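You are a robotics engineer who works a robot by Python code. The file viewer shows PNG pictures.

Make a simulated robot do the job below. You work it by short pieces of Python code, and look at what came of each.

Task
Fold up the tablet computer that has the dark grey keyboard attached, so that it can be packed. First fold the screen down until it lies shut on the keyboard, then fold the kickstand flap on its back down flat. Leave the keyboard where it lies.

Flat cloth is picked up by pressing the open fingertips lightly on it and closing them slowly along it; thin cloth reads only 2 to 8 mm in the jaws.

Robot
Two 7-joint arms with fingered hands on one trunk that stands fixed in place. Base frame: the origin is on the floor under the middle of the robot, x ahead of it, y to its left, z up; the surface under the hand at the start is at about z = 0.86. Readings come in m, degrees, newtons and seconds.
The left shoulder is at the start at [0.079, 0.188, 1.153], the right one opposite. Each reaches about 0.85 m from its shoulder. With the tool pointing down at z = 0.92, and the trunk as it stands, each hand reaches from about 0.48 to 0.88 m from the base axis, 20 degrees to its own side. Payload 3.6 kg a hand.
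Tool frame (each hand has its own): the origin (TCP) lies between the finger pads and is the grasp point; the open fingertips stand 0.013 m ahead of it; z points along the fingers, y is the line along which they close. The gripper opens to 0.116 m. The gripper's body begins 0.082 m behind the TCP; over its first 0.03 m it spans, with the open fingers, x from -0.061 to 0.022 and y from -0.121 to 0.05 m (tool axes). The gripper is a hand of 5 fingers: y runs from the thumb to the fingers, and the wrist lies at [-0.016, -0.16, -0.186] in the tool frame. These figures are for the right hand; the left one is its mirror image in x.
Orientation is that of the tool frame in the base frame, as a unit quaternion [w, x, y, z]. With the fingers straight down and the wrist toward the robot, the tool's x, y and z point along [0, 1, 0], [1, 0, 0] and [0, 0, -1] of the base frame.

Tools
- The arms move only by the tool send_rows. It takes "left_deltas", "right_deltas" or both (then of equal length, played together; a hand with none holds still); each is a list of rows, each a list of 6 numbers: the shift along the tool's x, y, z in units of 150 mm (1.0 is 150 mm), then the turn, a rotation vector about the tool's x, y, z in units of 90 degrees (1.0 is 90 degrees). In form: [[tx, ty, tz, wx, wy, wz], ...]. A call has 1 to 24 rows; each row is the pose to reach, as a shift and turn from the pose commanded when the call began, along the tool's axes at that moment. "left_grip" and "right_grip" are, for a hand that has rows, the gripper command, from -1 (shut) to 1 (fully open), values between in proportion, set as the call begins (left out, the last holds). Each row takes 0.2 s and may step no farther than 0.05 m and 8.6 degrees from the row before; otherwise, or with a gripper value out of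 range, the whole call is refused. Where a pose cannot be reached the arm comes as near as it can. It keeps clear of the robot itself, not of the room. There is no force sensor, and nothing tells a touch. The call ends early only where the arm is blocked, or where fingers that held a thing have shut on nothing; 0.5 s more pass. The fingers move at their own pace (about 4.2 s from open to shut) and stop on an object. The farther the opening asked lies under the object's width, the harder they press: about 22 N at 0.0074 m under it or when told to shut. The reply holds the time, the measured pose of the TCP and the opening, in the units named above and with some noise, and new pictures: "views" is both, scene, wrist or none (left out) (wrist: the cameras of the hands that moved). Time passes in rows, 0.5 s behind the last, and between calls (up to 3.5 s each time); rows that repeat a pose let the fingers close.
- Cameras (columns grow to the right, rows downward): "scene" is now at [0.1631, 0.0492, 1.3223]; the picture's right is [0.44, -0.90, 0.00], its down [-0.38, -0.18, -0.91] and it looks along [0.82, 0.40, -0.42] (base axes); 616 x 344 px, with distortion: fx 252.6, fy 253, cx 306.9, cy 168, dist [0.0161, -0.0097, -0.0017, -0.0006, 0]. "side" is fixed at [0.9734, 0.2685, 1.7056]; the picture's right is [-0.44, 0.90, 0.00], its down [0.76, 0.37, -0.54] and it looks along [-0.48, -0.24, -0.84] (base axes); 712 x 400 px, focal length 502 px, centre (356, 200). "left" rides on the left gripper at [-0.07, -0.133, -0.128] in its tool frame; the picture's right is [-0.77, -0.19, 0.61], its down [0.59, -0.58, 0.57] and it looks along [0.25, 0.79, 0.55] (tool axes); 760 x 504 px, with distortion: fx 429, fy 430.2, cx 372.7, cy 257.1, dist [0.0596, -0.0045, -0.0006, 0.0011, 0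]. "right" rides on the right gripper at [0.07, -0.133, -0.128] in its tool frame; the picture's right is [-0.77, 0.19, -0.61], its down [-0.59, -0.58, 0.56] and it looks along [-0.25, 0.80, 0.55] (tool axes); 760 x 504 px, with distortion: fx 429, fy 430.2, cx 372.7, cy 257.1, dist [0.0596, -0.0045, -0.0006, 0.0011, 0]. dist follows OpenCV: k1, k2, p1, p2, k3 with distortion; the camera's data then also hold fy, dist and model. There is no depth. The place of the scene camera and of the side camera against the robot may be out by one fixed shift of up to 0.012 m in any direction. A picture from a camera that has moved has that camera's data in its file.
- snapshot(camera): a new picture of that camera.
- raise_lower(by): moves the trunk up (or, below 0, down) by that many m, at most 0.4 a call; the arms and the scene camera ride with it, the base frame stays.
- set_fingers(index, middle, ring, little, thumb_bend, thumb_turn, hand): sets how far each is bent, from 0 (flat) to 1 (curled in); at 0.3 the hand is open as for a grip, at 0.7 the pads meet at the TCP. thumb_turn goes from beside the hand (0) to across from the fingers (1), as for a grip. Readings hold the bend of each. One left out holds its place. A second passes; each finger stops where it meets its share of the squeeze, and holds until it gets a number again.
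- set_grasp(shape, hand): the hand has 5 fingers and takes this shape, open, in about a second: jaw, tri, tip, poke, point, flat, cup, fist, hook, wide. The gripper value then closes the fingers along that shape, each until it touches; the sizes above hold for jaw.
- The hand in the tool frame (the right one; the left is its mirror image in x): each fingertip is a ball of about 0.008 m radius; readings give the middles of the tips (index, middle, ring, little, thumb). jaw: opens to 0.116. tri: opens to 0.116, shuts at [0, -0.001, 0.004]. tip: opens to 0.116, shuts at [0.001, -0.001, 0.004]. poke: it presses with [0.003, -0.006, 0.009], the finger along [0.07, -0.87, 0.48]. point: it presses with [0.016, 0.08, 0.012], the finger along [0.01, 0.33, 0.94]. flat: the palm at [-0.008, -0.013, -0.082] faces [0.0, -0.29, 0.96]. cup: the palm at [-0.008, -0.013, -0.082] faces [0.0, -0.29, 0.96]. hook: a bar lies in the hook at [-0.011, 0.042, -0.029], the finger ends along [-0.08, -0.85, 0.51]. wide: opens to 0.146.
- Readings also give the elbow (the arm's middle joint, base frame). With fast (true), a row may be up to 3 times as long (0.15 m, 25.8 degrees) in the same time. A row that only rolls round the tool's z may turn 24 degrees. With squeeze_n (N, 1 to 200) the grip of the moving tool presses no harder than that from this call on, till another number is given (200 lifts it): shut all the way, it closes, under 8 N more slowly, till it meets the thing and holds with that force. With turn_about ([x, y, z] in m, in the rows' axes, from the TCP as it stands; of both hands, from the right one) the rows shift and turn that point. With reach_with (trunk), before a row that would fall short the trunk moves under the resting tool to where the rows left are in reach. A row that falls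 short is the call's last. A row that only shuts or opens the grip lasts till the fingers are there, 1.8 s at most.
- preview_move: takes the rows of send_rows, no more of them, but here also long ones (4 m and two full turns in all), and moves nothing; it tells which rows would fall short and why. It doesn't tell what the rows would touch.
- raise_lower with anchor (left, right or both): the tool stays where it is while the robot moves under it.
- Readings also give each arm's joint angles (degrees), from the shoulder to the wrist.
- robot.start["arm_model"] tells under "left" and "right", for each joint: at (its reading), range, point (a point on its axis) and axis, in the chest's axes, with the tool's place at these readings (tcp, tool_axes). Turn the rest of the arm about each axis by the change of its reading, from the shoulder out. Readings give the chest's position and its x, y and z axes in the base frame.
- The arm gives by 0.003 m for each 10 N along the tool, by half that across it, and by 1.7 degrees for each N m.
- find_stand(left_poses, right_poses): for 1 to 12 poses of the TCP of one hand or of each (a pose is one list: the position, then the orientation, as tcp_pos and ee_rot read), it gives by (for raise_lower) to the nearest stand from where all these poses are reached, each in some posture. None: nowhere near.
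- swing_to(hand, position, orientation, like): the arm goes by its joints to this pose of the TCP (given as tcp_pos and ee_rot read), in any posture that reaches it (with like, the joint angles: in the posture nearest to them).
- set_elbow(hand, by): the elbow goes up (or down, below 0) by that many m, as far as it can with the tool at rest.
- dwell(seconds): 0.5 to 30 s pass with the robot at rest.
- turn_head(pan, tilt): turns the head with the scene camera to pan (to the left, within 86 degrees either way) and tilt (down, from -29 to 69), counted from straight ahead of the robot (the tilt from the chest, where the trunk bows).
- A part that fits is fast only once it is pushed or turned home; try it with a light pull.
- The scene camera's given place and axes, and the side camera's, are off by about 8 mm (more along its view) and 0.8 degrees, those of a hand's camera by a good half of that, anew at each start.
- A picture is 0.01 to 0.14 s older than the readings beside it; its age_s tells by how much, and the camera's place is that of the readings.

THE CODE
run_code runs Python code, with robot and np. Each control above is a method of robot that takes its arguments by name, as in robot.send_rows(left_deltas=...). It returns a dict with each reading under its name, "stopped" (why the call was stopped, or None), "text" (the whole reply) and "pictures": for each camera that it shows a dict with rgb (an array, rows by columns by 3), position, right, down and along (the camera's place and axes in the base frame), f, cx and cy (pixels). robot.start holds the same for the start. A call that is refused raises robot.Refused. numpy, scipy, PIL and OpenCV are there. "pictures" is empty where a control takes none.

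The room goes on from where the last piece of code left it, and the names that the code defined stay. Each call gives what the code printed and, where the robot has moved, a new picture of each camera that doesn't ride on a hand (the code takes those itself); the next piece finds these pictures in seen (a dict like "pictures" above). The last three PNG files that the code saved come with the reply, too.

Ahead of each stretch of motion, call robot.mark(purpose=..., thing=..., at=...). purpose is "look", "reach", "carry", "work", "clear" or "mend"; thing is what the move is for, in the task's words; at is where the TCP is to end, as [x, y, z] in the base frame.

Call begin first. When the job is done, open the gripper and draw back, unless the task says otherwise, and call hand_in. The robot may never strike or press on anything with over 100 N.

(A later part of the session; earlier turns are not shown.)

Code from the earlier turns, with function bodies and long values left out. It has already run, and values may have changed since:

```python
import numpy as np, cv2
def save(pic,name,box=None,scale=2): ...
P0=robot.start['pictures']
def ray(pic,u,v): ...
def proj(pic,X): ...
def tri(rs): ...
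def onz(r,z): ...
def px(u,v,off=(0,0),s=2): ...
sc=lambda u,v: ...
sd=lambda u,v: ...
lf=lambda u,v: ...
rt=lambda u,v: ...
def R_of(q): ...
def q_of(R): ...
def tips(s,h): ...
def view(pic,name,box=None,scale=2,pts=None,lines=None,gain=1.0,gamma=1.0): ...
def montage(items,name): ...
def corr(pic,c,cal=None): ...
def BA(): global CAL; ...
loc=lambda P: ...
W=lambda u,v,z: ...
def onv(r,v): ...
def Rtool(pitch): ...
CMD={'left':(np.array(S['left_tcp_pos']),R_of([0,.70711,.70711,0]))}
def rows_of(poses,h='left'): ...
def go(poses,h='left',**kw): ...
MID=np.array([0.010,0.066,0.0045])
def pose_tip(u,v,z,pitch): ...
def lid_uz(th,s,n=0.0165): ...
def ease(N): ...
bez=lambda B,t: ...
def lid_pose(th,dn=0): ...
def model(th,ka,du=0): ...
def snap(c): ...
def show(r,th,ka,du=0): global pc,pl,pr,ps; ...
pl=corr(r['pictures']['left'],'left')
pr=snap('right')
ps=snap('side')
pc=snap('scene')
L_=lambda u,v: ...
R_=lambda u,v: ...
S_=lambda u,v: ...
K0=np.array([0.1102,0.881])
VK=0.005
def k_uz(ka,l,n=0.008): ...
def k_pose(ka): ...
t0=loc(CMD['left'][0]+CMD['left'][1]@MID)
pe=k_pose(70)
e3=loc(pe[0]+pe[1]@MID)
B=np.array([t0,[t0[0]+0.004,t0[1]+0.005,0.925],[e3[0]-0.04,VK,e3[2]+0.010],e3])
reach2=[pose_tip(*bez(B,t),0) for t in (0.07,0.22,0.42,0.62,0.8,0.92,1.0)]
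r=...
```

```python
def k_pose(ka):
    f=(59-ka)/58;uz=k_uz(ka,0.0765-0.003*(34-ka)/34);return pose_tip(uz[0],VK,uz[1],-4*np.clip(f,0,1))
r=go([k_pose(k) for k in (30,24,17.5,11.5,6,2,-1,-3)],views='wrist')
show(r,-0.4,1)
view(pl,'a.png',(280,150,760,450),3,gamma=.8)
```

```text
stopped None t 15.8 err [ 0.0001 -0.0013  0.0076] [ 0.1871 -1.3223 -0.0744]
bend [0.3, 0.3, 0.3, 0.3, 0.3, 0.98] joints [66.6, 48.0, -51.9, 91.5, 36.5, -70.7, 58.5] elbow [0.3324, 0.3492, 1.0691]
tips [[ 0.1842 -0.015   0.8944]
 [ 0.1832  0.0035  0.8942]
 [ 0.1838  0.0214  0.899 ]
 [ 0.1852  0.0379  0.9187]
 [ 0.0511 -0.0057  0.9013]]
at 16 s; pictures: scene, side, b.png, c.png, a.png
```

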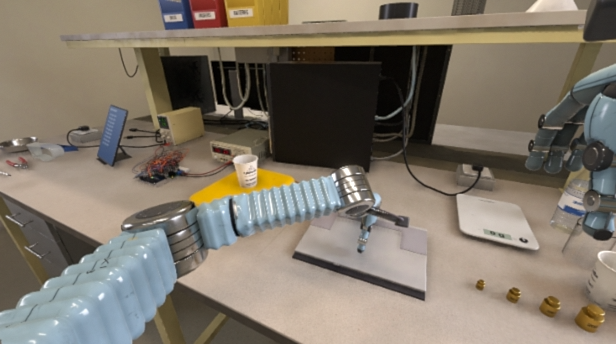

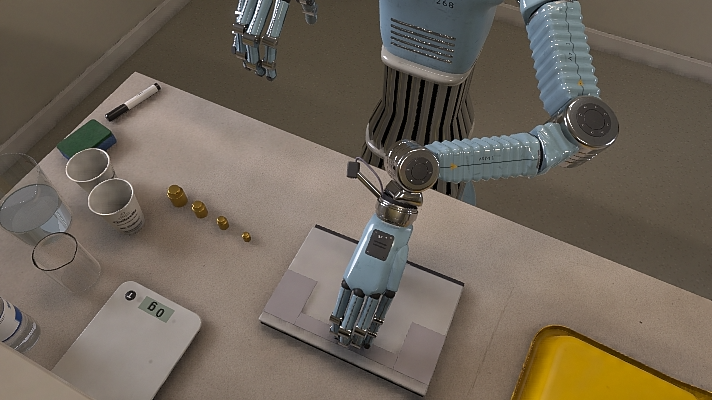

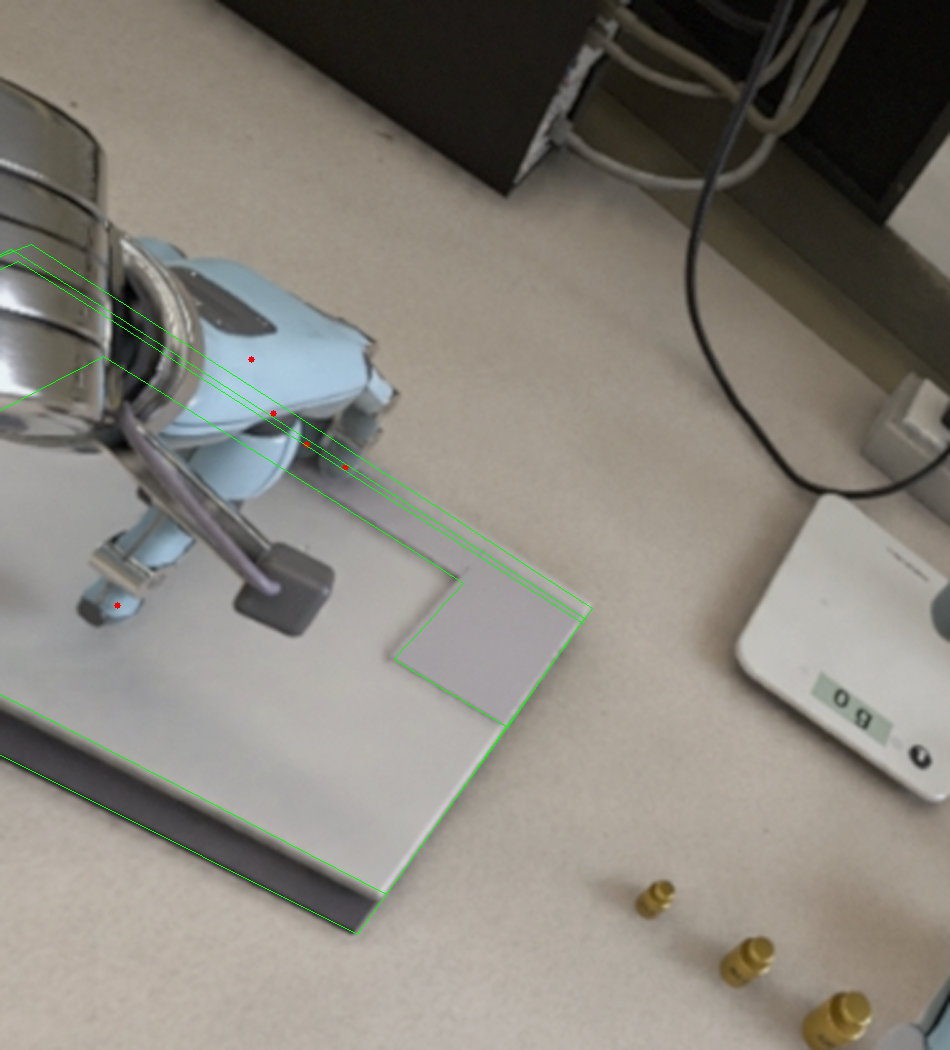

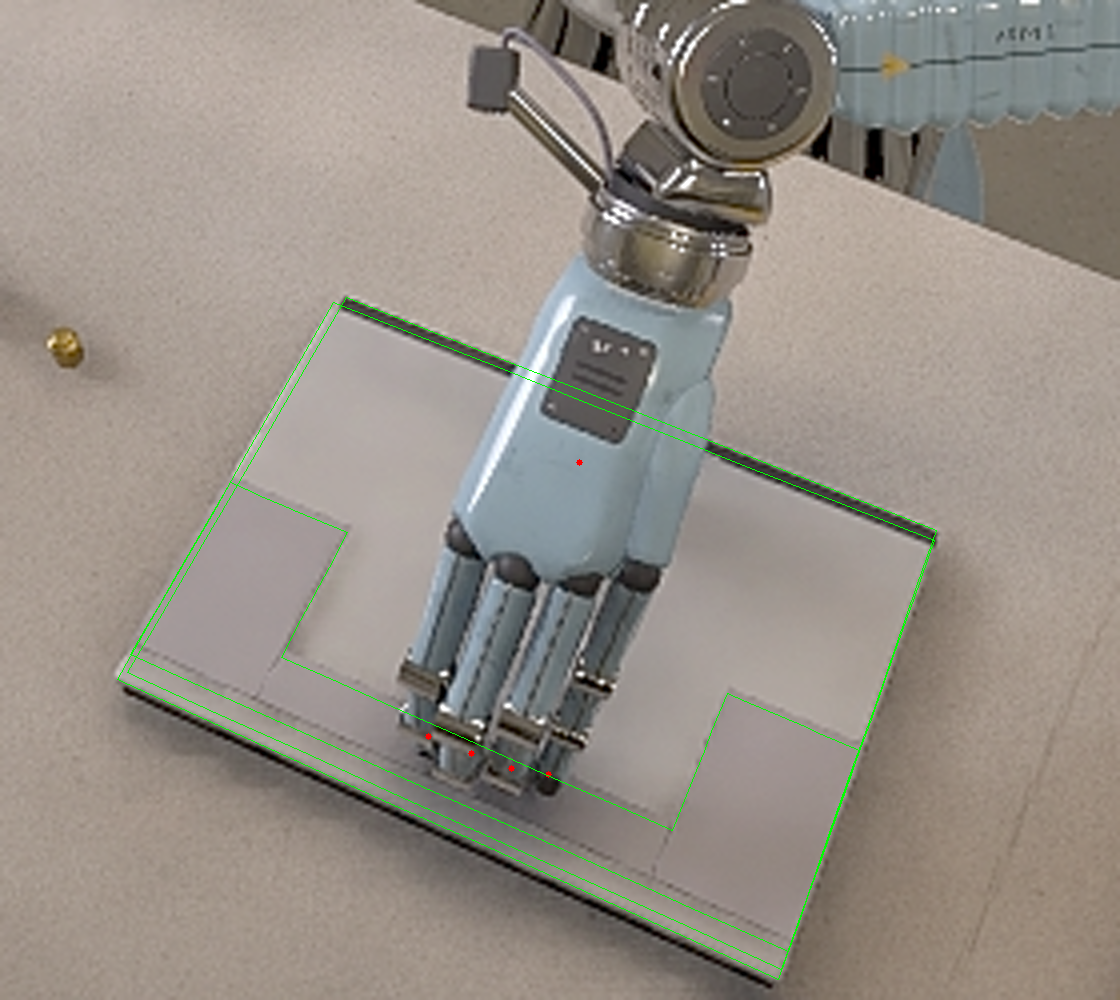

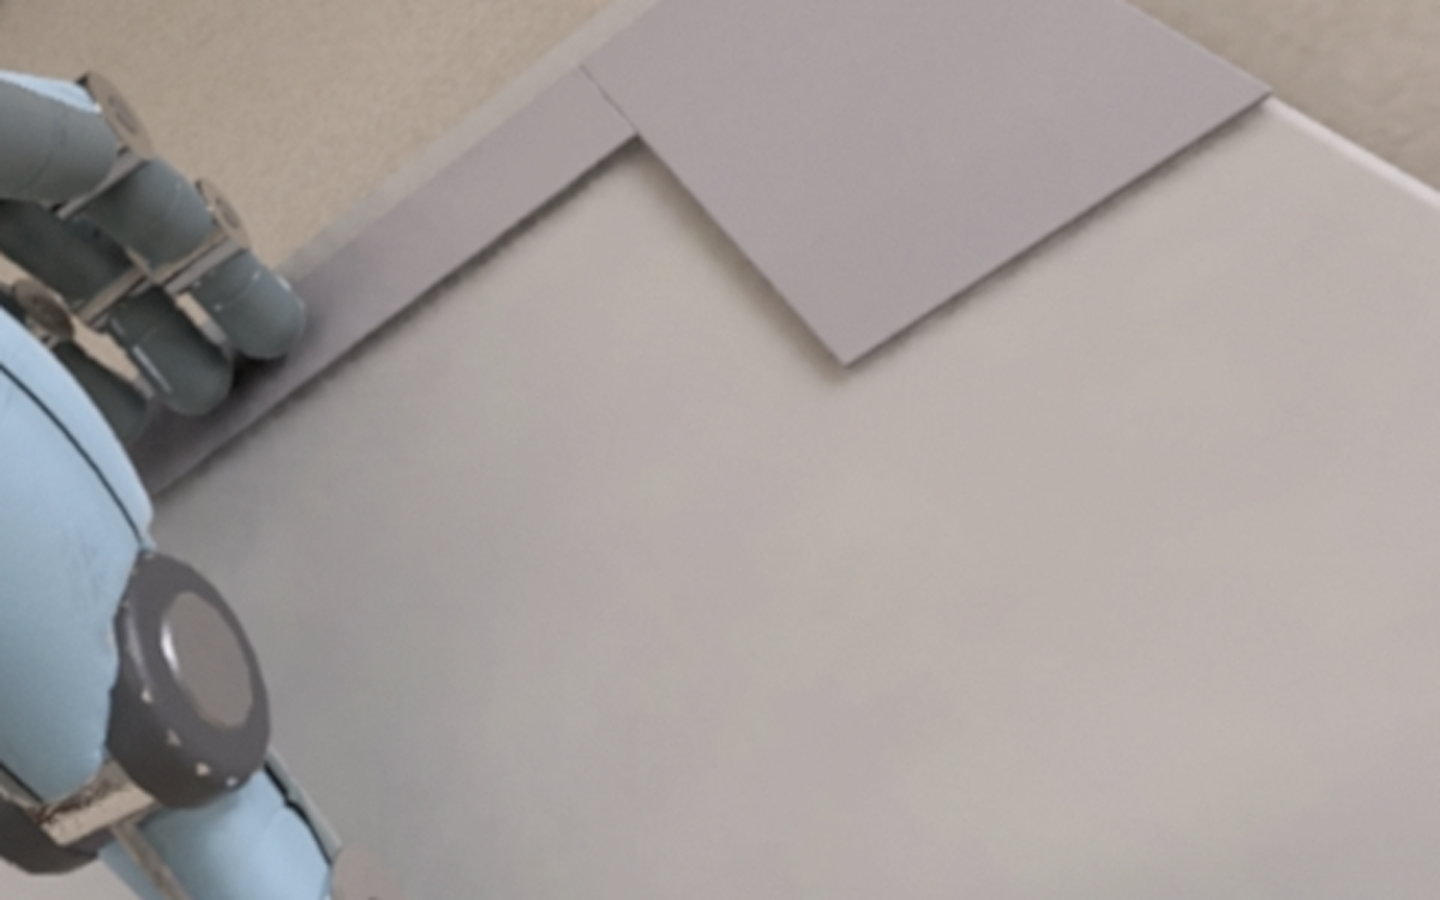

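```python
view(pl,'a.png',(440,90,760,290),4.5,gamma=.9)
A_=lambda u,v:ray(pl,*px(u,v,(280,150),3))
for n,p,v in [('hin',(846,362),-0.0877),('inner',(637,133),-0.0877),('end',(582,66),-0.0877),('hout',(1270,93),-0.146),('kedge',(1120,0),-0.146),('lid1',(1277,99),-.146),('lid2',(1438,194),-0.146)]:
    print(n,loc(onv(A_(*p),v)))
```

```text
hin [ 0.1088 -0.0877  0.8846]
inner [ 0.1832 -0.0877  0.8765]
end [ 0.2012 -0.0877  0.883 ]
hout [ 0.1111 -0.146   0.8808]
kedge [ 0.1359 -0.146   0.8832]
lid1 [ 0.1102 -0.146   0.8803]
lid2 [ 0.089  -0.146   0.8789]
at 16 s; pictures: a.png
```

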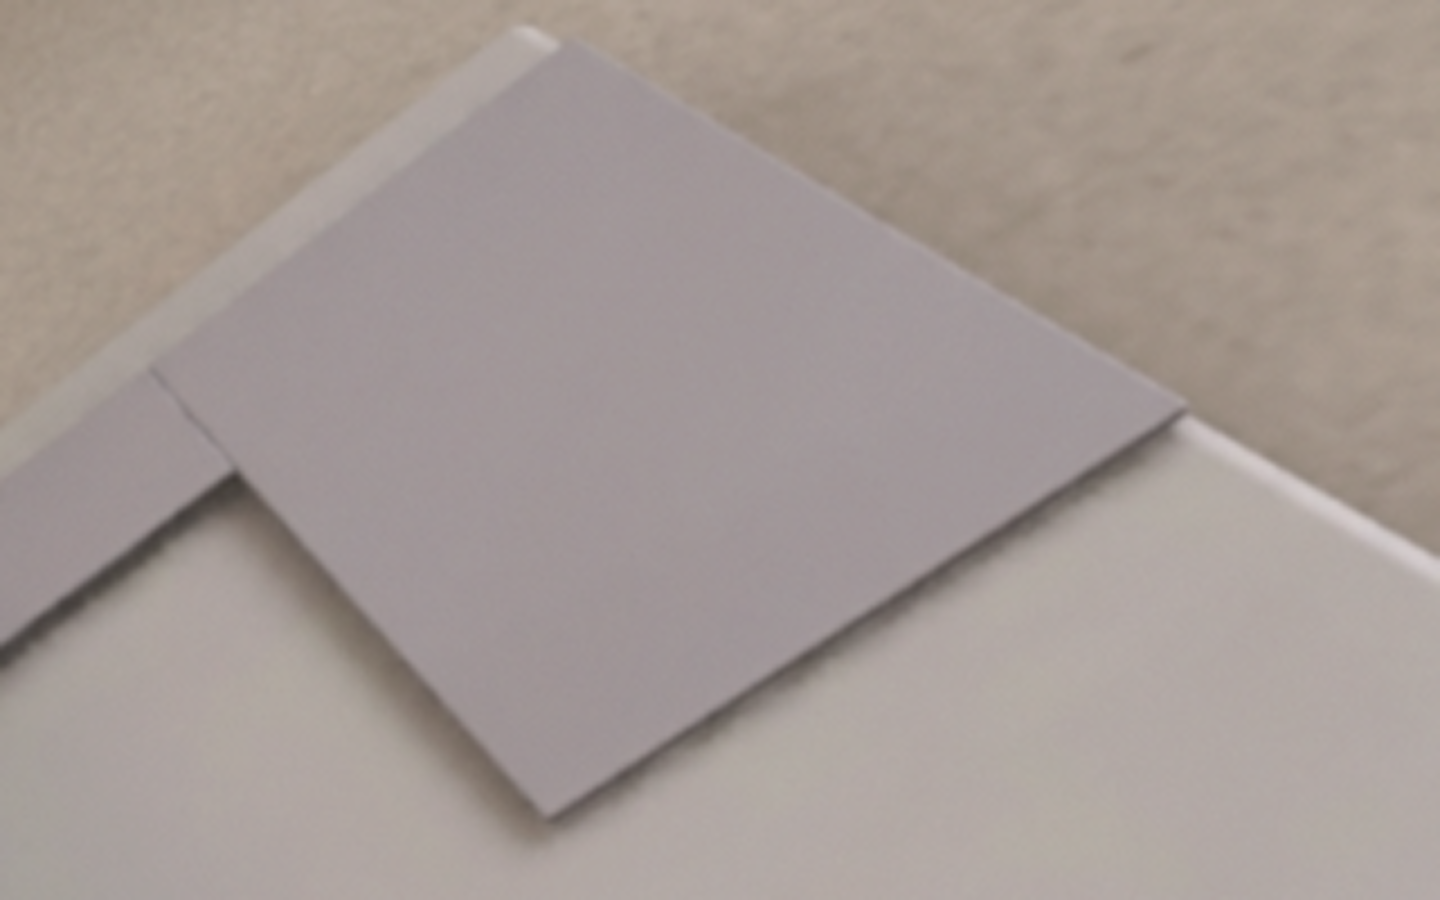

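```python
B_=lambda u,v:ray(pl,*px(u,v,(440,90),4.5))
lid=np.array([loc(onv(B_(*p),-0.146)) for p in [(530,26),(555,42),(1195,419),(1438,561)]])
ks=np.array([loc(onv(B_(*p),-0.146)) for p in [(572,39),(880,221),(1186,405)]])
print(lid,ks,sep='\n')
print(np.degrees(np.polyfit(lid[:,0],lid[:,2],1)[0]),np.degrees(np.polyfit(ks[:,0],ks[:,2],1)[0]))
def avg(c,n=4):
    ps_=[robot.snapshot(camera=c)['pictures'][c] for i in range(n)]
    q=corr(ps_[-1],c);q['rgb']=np.mean([p['rgb'] for p in ps_],0).astype(np.uint8);return q
pl2=avg('left')
montage([(pl2,(540,85,600,135),12),(pl2,(675,155,735,205),12)],'a.png')
```

```text
[[ 0.2084 -0.146   0.8838]
 [ 0.2031 -0.146   0.8834]
 [ 0.1103 -0.146   0.8802]
 [ 0.0889 -0.146   0.879 ]]
[[ 0.1979 -0.146   0.886 ]
 [ 0.1464 -0.146   0.884 ]
 [ 0.1109 -0.146   0.8815]]
2.1715296495073084 2.9047690632602414
at 16 s; pictures: a.png
```

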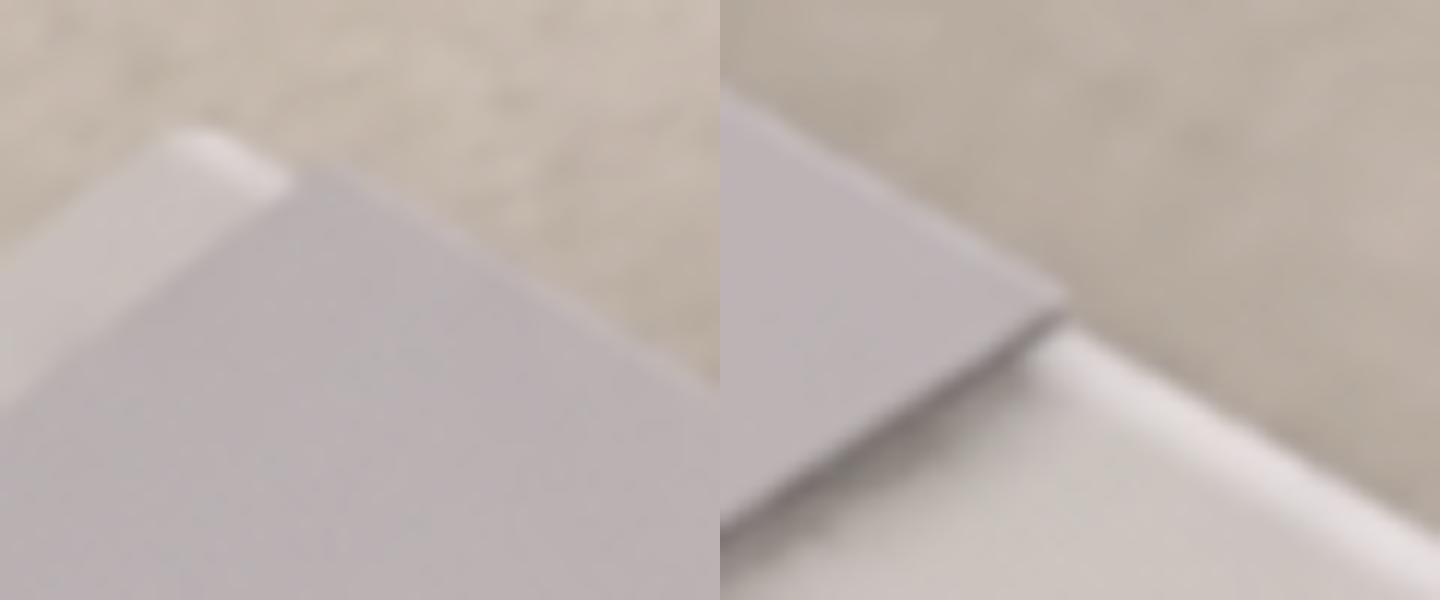

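```python
t0=loc(CMD['left'][0]+CMD['left'][1]@MID)
B=np.array([t0,[t0[0],t0[1],0.98],[0.09,0.05,1.07],[0.0,0.11,1.10]])
ts=[0.04,0.11,0.2,0.3,0.42,0.55,0.68,0.8,0.9,0.97,1.0]
out=[pose_tip(*bez(B,t),-4*(1-t)) for t in ts]
print(robot.preview_move(left_deltas=rows_of(out))['text'],np.linalg.norm(np.diff([p for p,R in out],axis=0),axis=1))
robot.mark(purpose='clear',thing='tablet computer',at=[float(a) for a in out[-1][0]])
r=go(out[:3],views='wrist')
pl=avg('left')
view(pl,'a.png',(380,130,760,480),4,gamma=.9)
```

```text
every row is in reach
left fingertips at the last pose, as now bent (base frame): [[0.561, 0.225, 1.101], [0.559, 0.243, 1.101], [0.559, 0.261, 1.105], [0.558, 0.277, 1.125], [0.427, 0.228, 1.101]] [0.0196 0.0257 0.0296 0.0372 0.0421 0.0436 0.0409 0.0342 0.0237 0.0101]
stopped None t 17.0 err [-0.0006 -0.     -0.0008] [-0.1742 -0.0438  0.0972]
bend [0.3, 0.3, 0.3, 0.3, 0.3, 0.98] joints [69.3, 51.1, -48.7, 96.0, 41.4, -76.5, 57.5] elbow [0.3304, 0.3587, 1.0901]
tips [[ 0.1729 -0.0084  0.9405]
 [ 0.1725  0.0114  0.9399]
 [ 0.1724  0.028   0.9449]
 [ 0.174   0.0446  0.9645]
 [ 0.0399  0.0005  0.9485]]
at 17 s; pictures: scene, side, a.png
```

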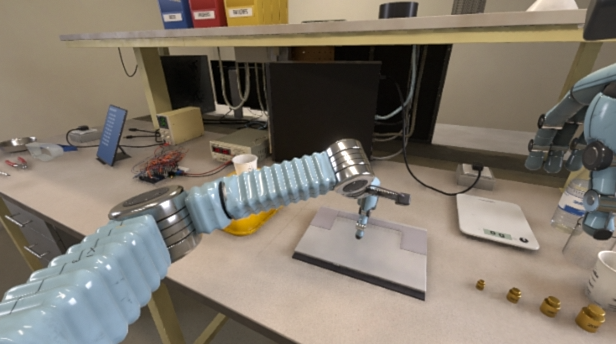

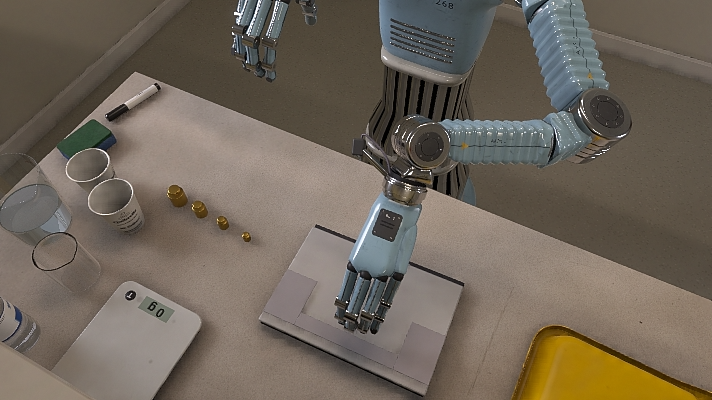

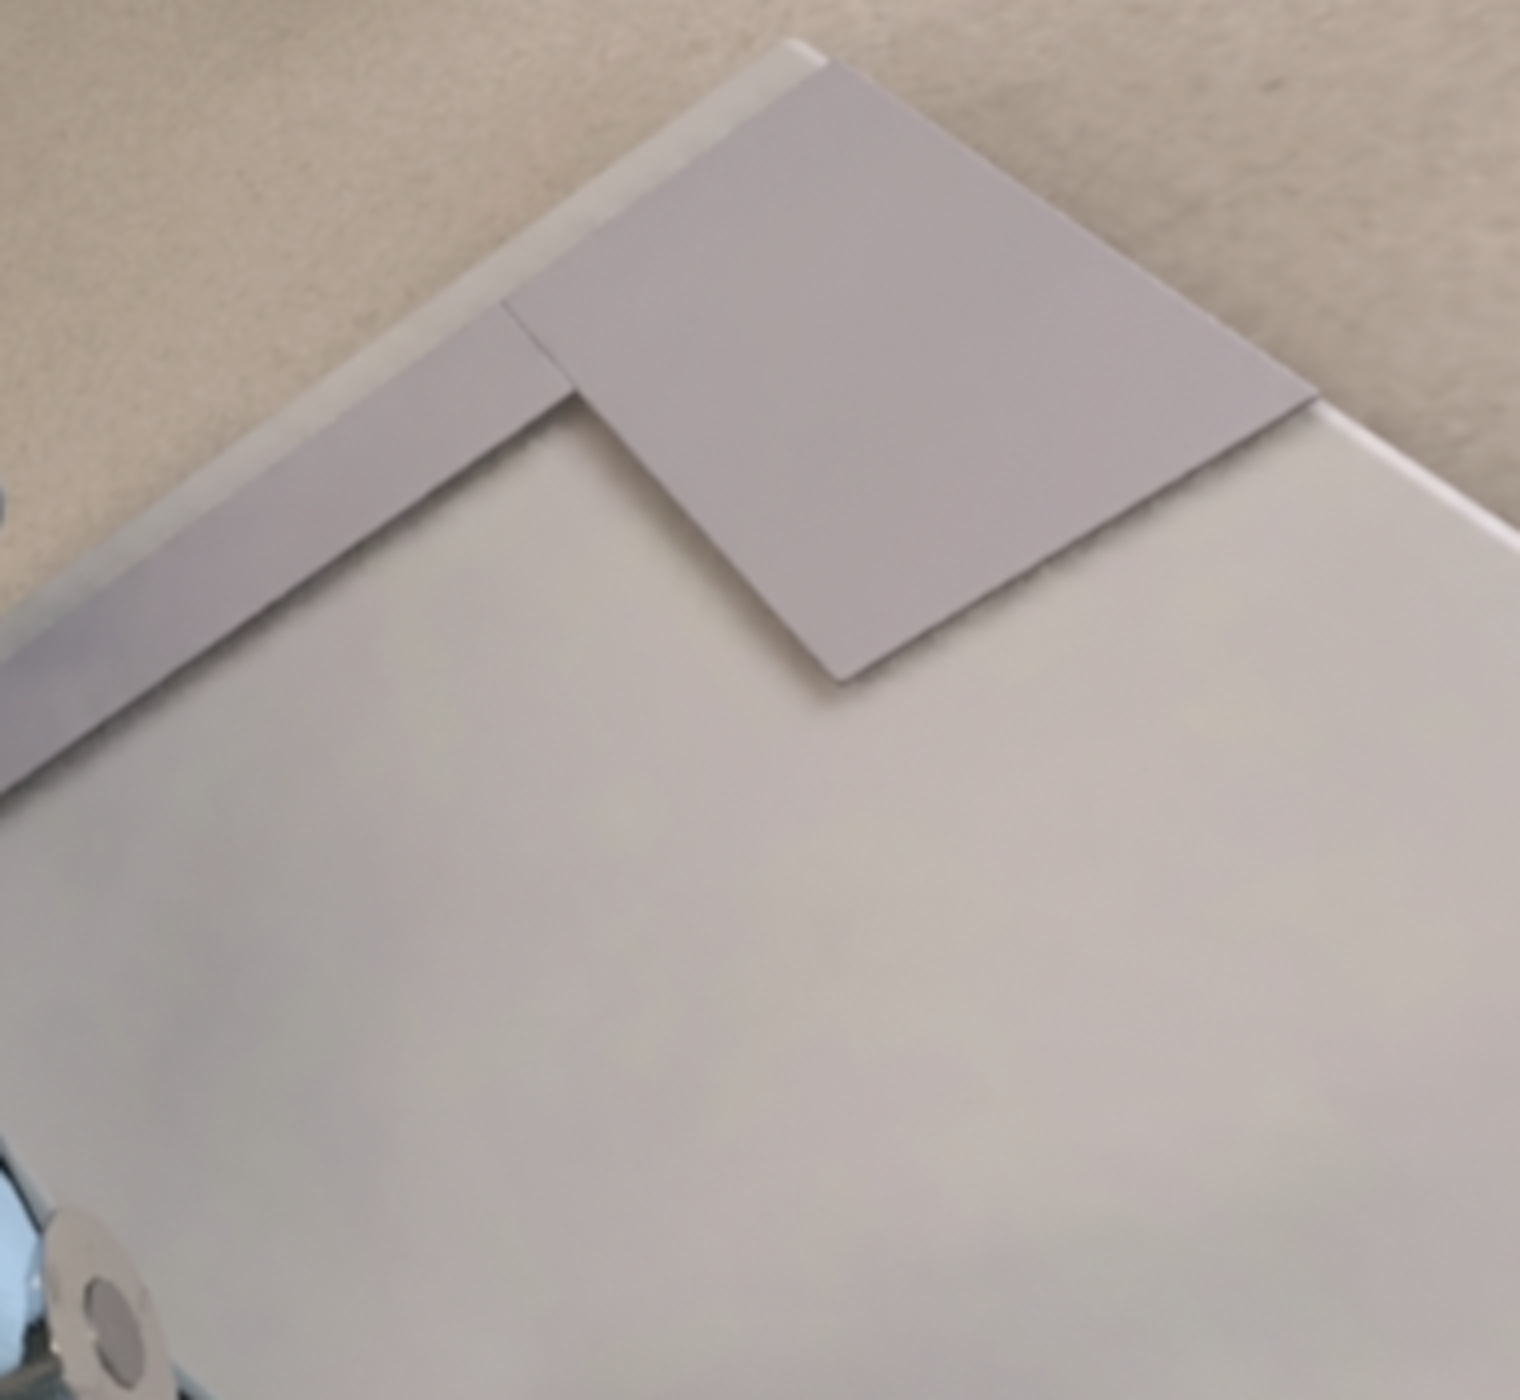

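```python
r=go(out[3:],views='wrist')
pl=avg('left');ps=avg('side');pc=avg('scene')
view(pl,'a.png',(380,150,760,504),3.5,gamma=.8)
view(pc,'b.png',(270,180,450,320),7,gamma=.8)
bl=dict(ps);bl['rgb']=(0.5*ps['rgb']+0.5*P0['side']['rgb']).astype(np.uint8)
view(bl,'c.png',None,2,gamma=.7)
```

```text
stopped None t 19.2 err [ 0.0007 -0.0004 -0.0004] [-0.0827  0.0793  0.2543]
bend [0.3, 0.3, 0.3, 0.3, 0.3, 0.98] joints [64.0, 88.5, -24.2, 132.2, 71.4, -85.4, 63.0] elbow [0.1917, 0.4747, 1.1987]
tips [[ 0.0009  0.0913  1.0997]
 [ 0.0004  0.1111  1.0992]
 [ 0.      0.1277  1.1042]
 [ 0.0005  0.1442  1.1238]
 [-0.1324  0.0998  1.1006]]
at 19 s; pictures: scene, side, a.png, b.png, c.png
```

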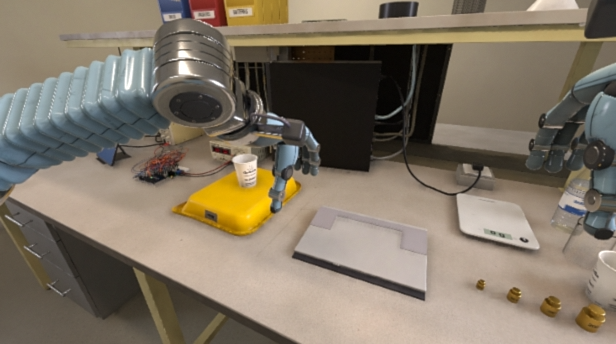

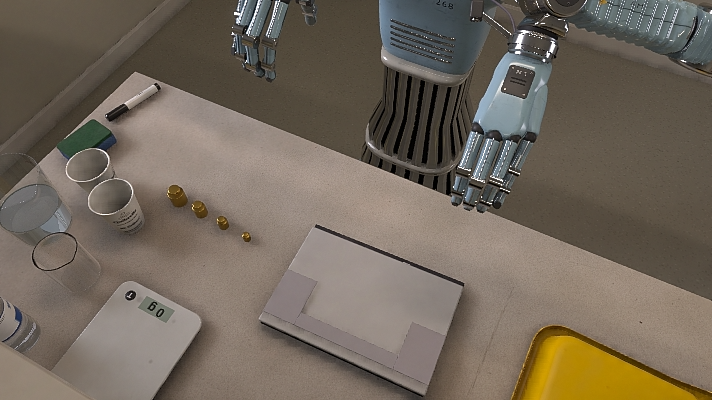

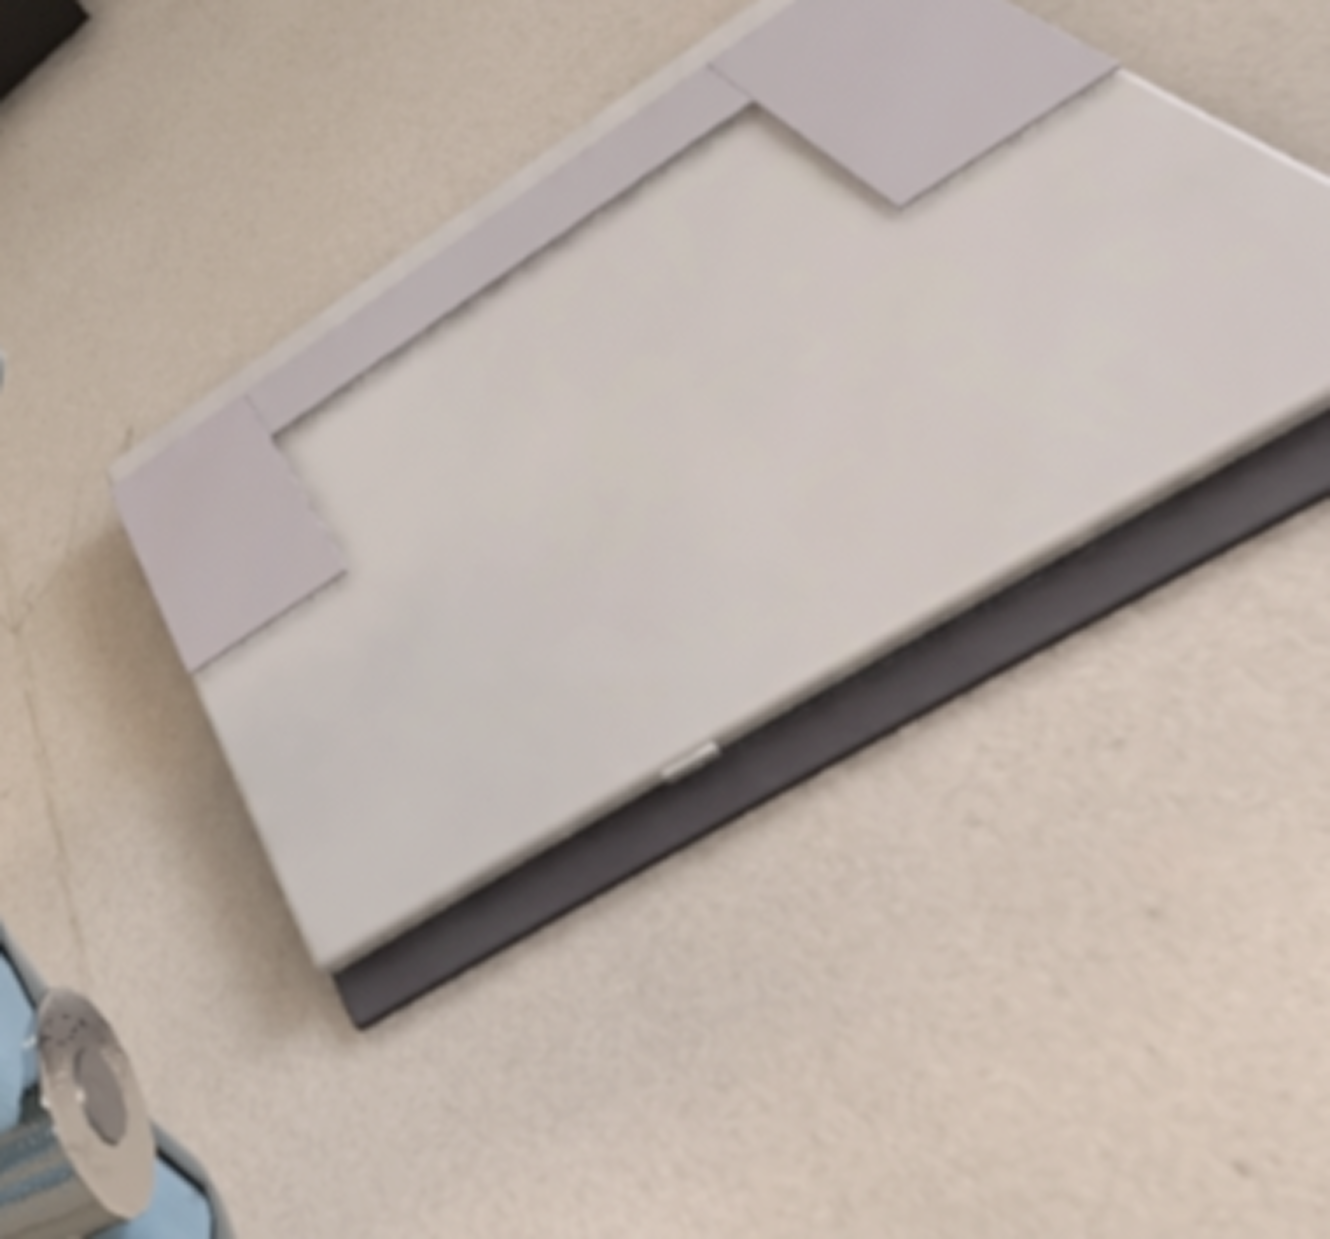

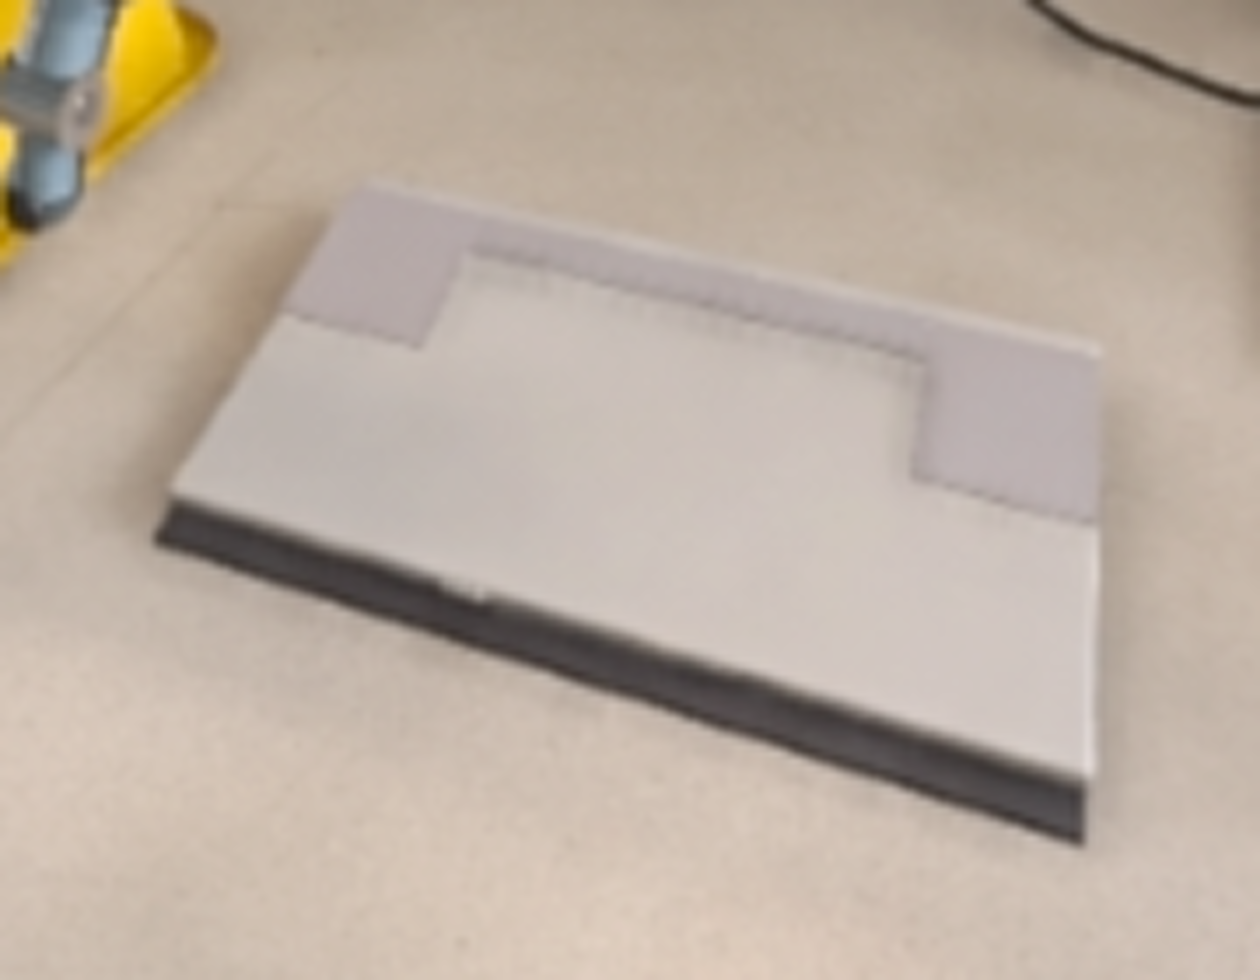

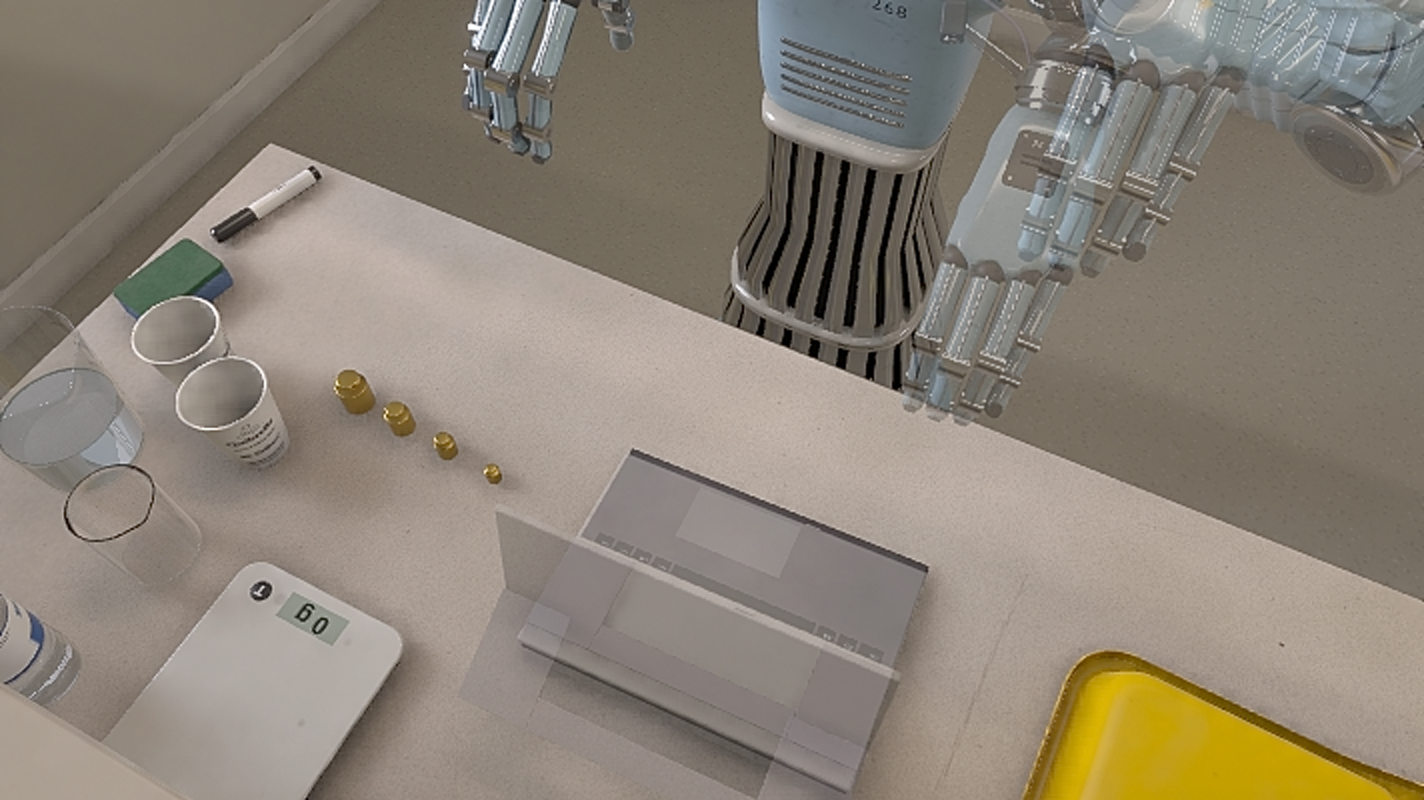

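Request:
hand_in()

```text
Handed in.
```

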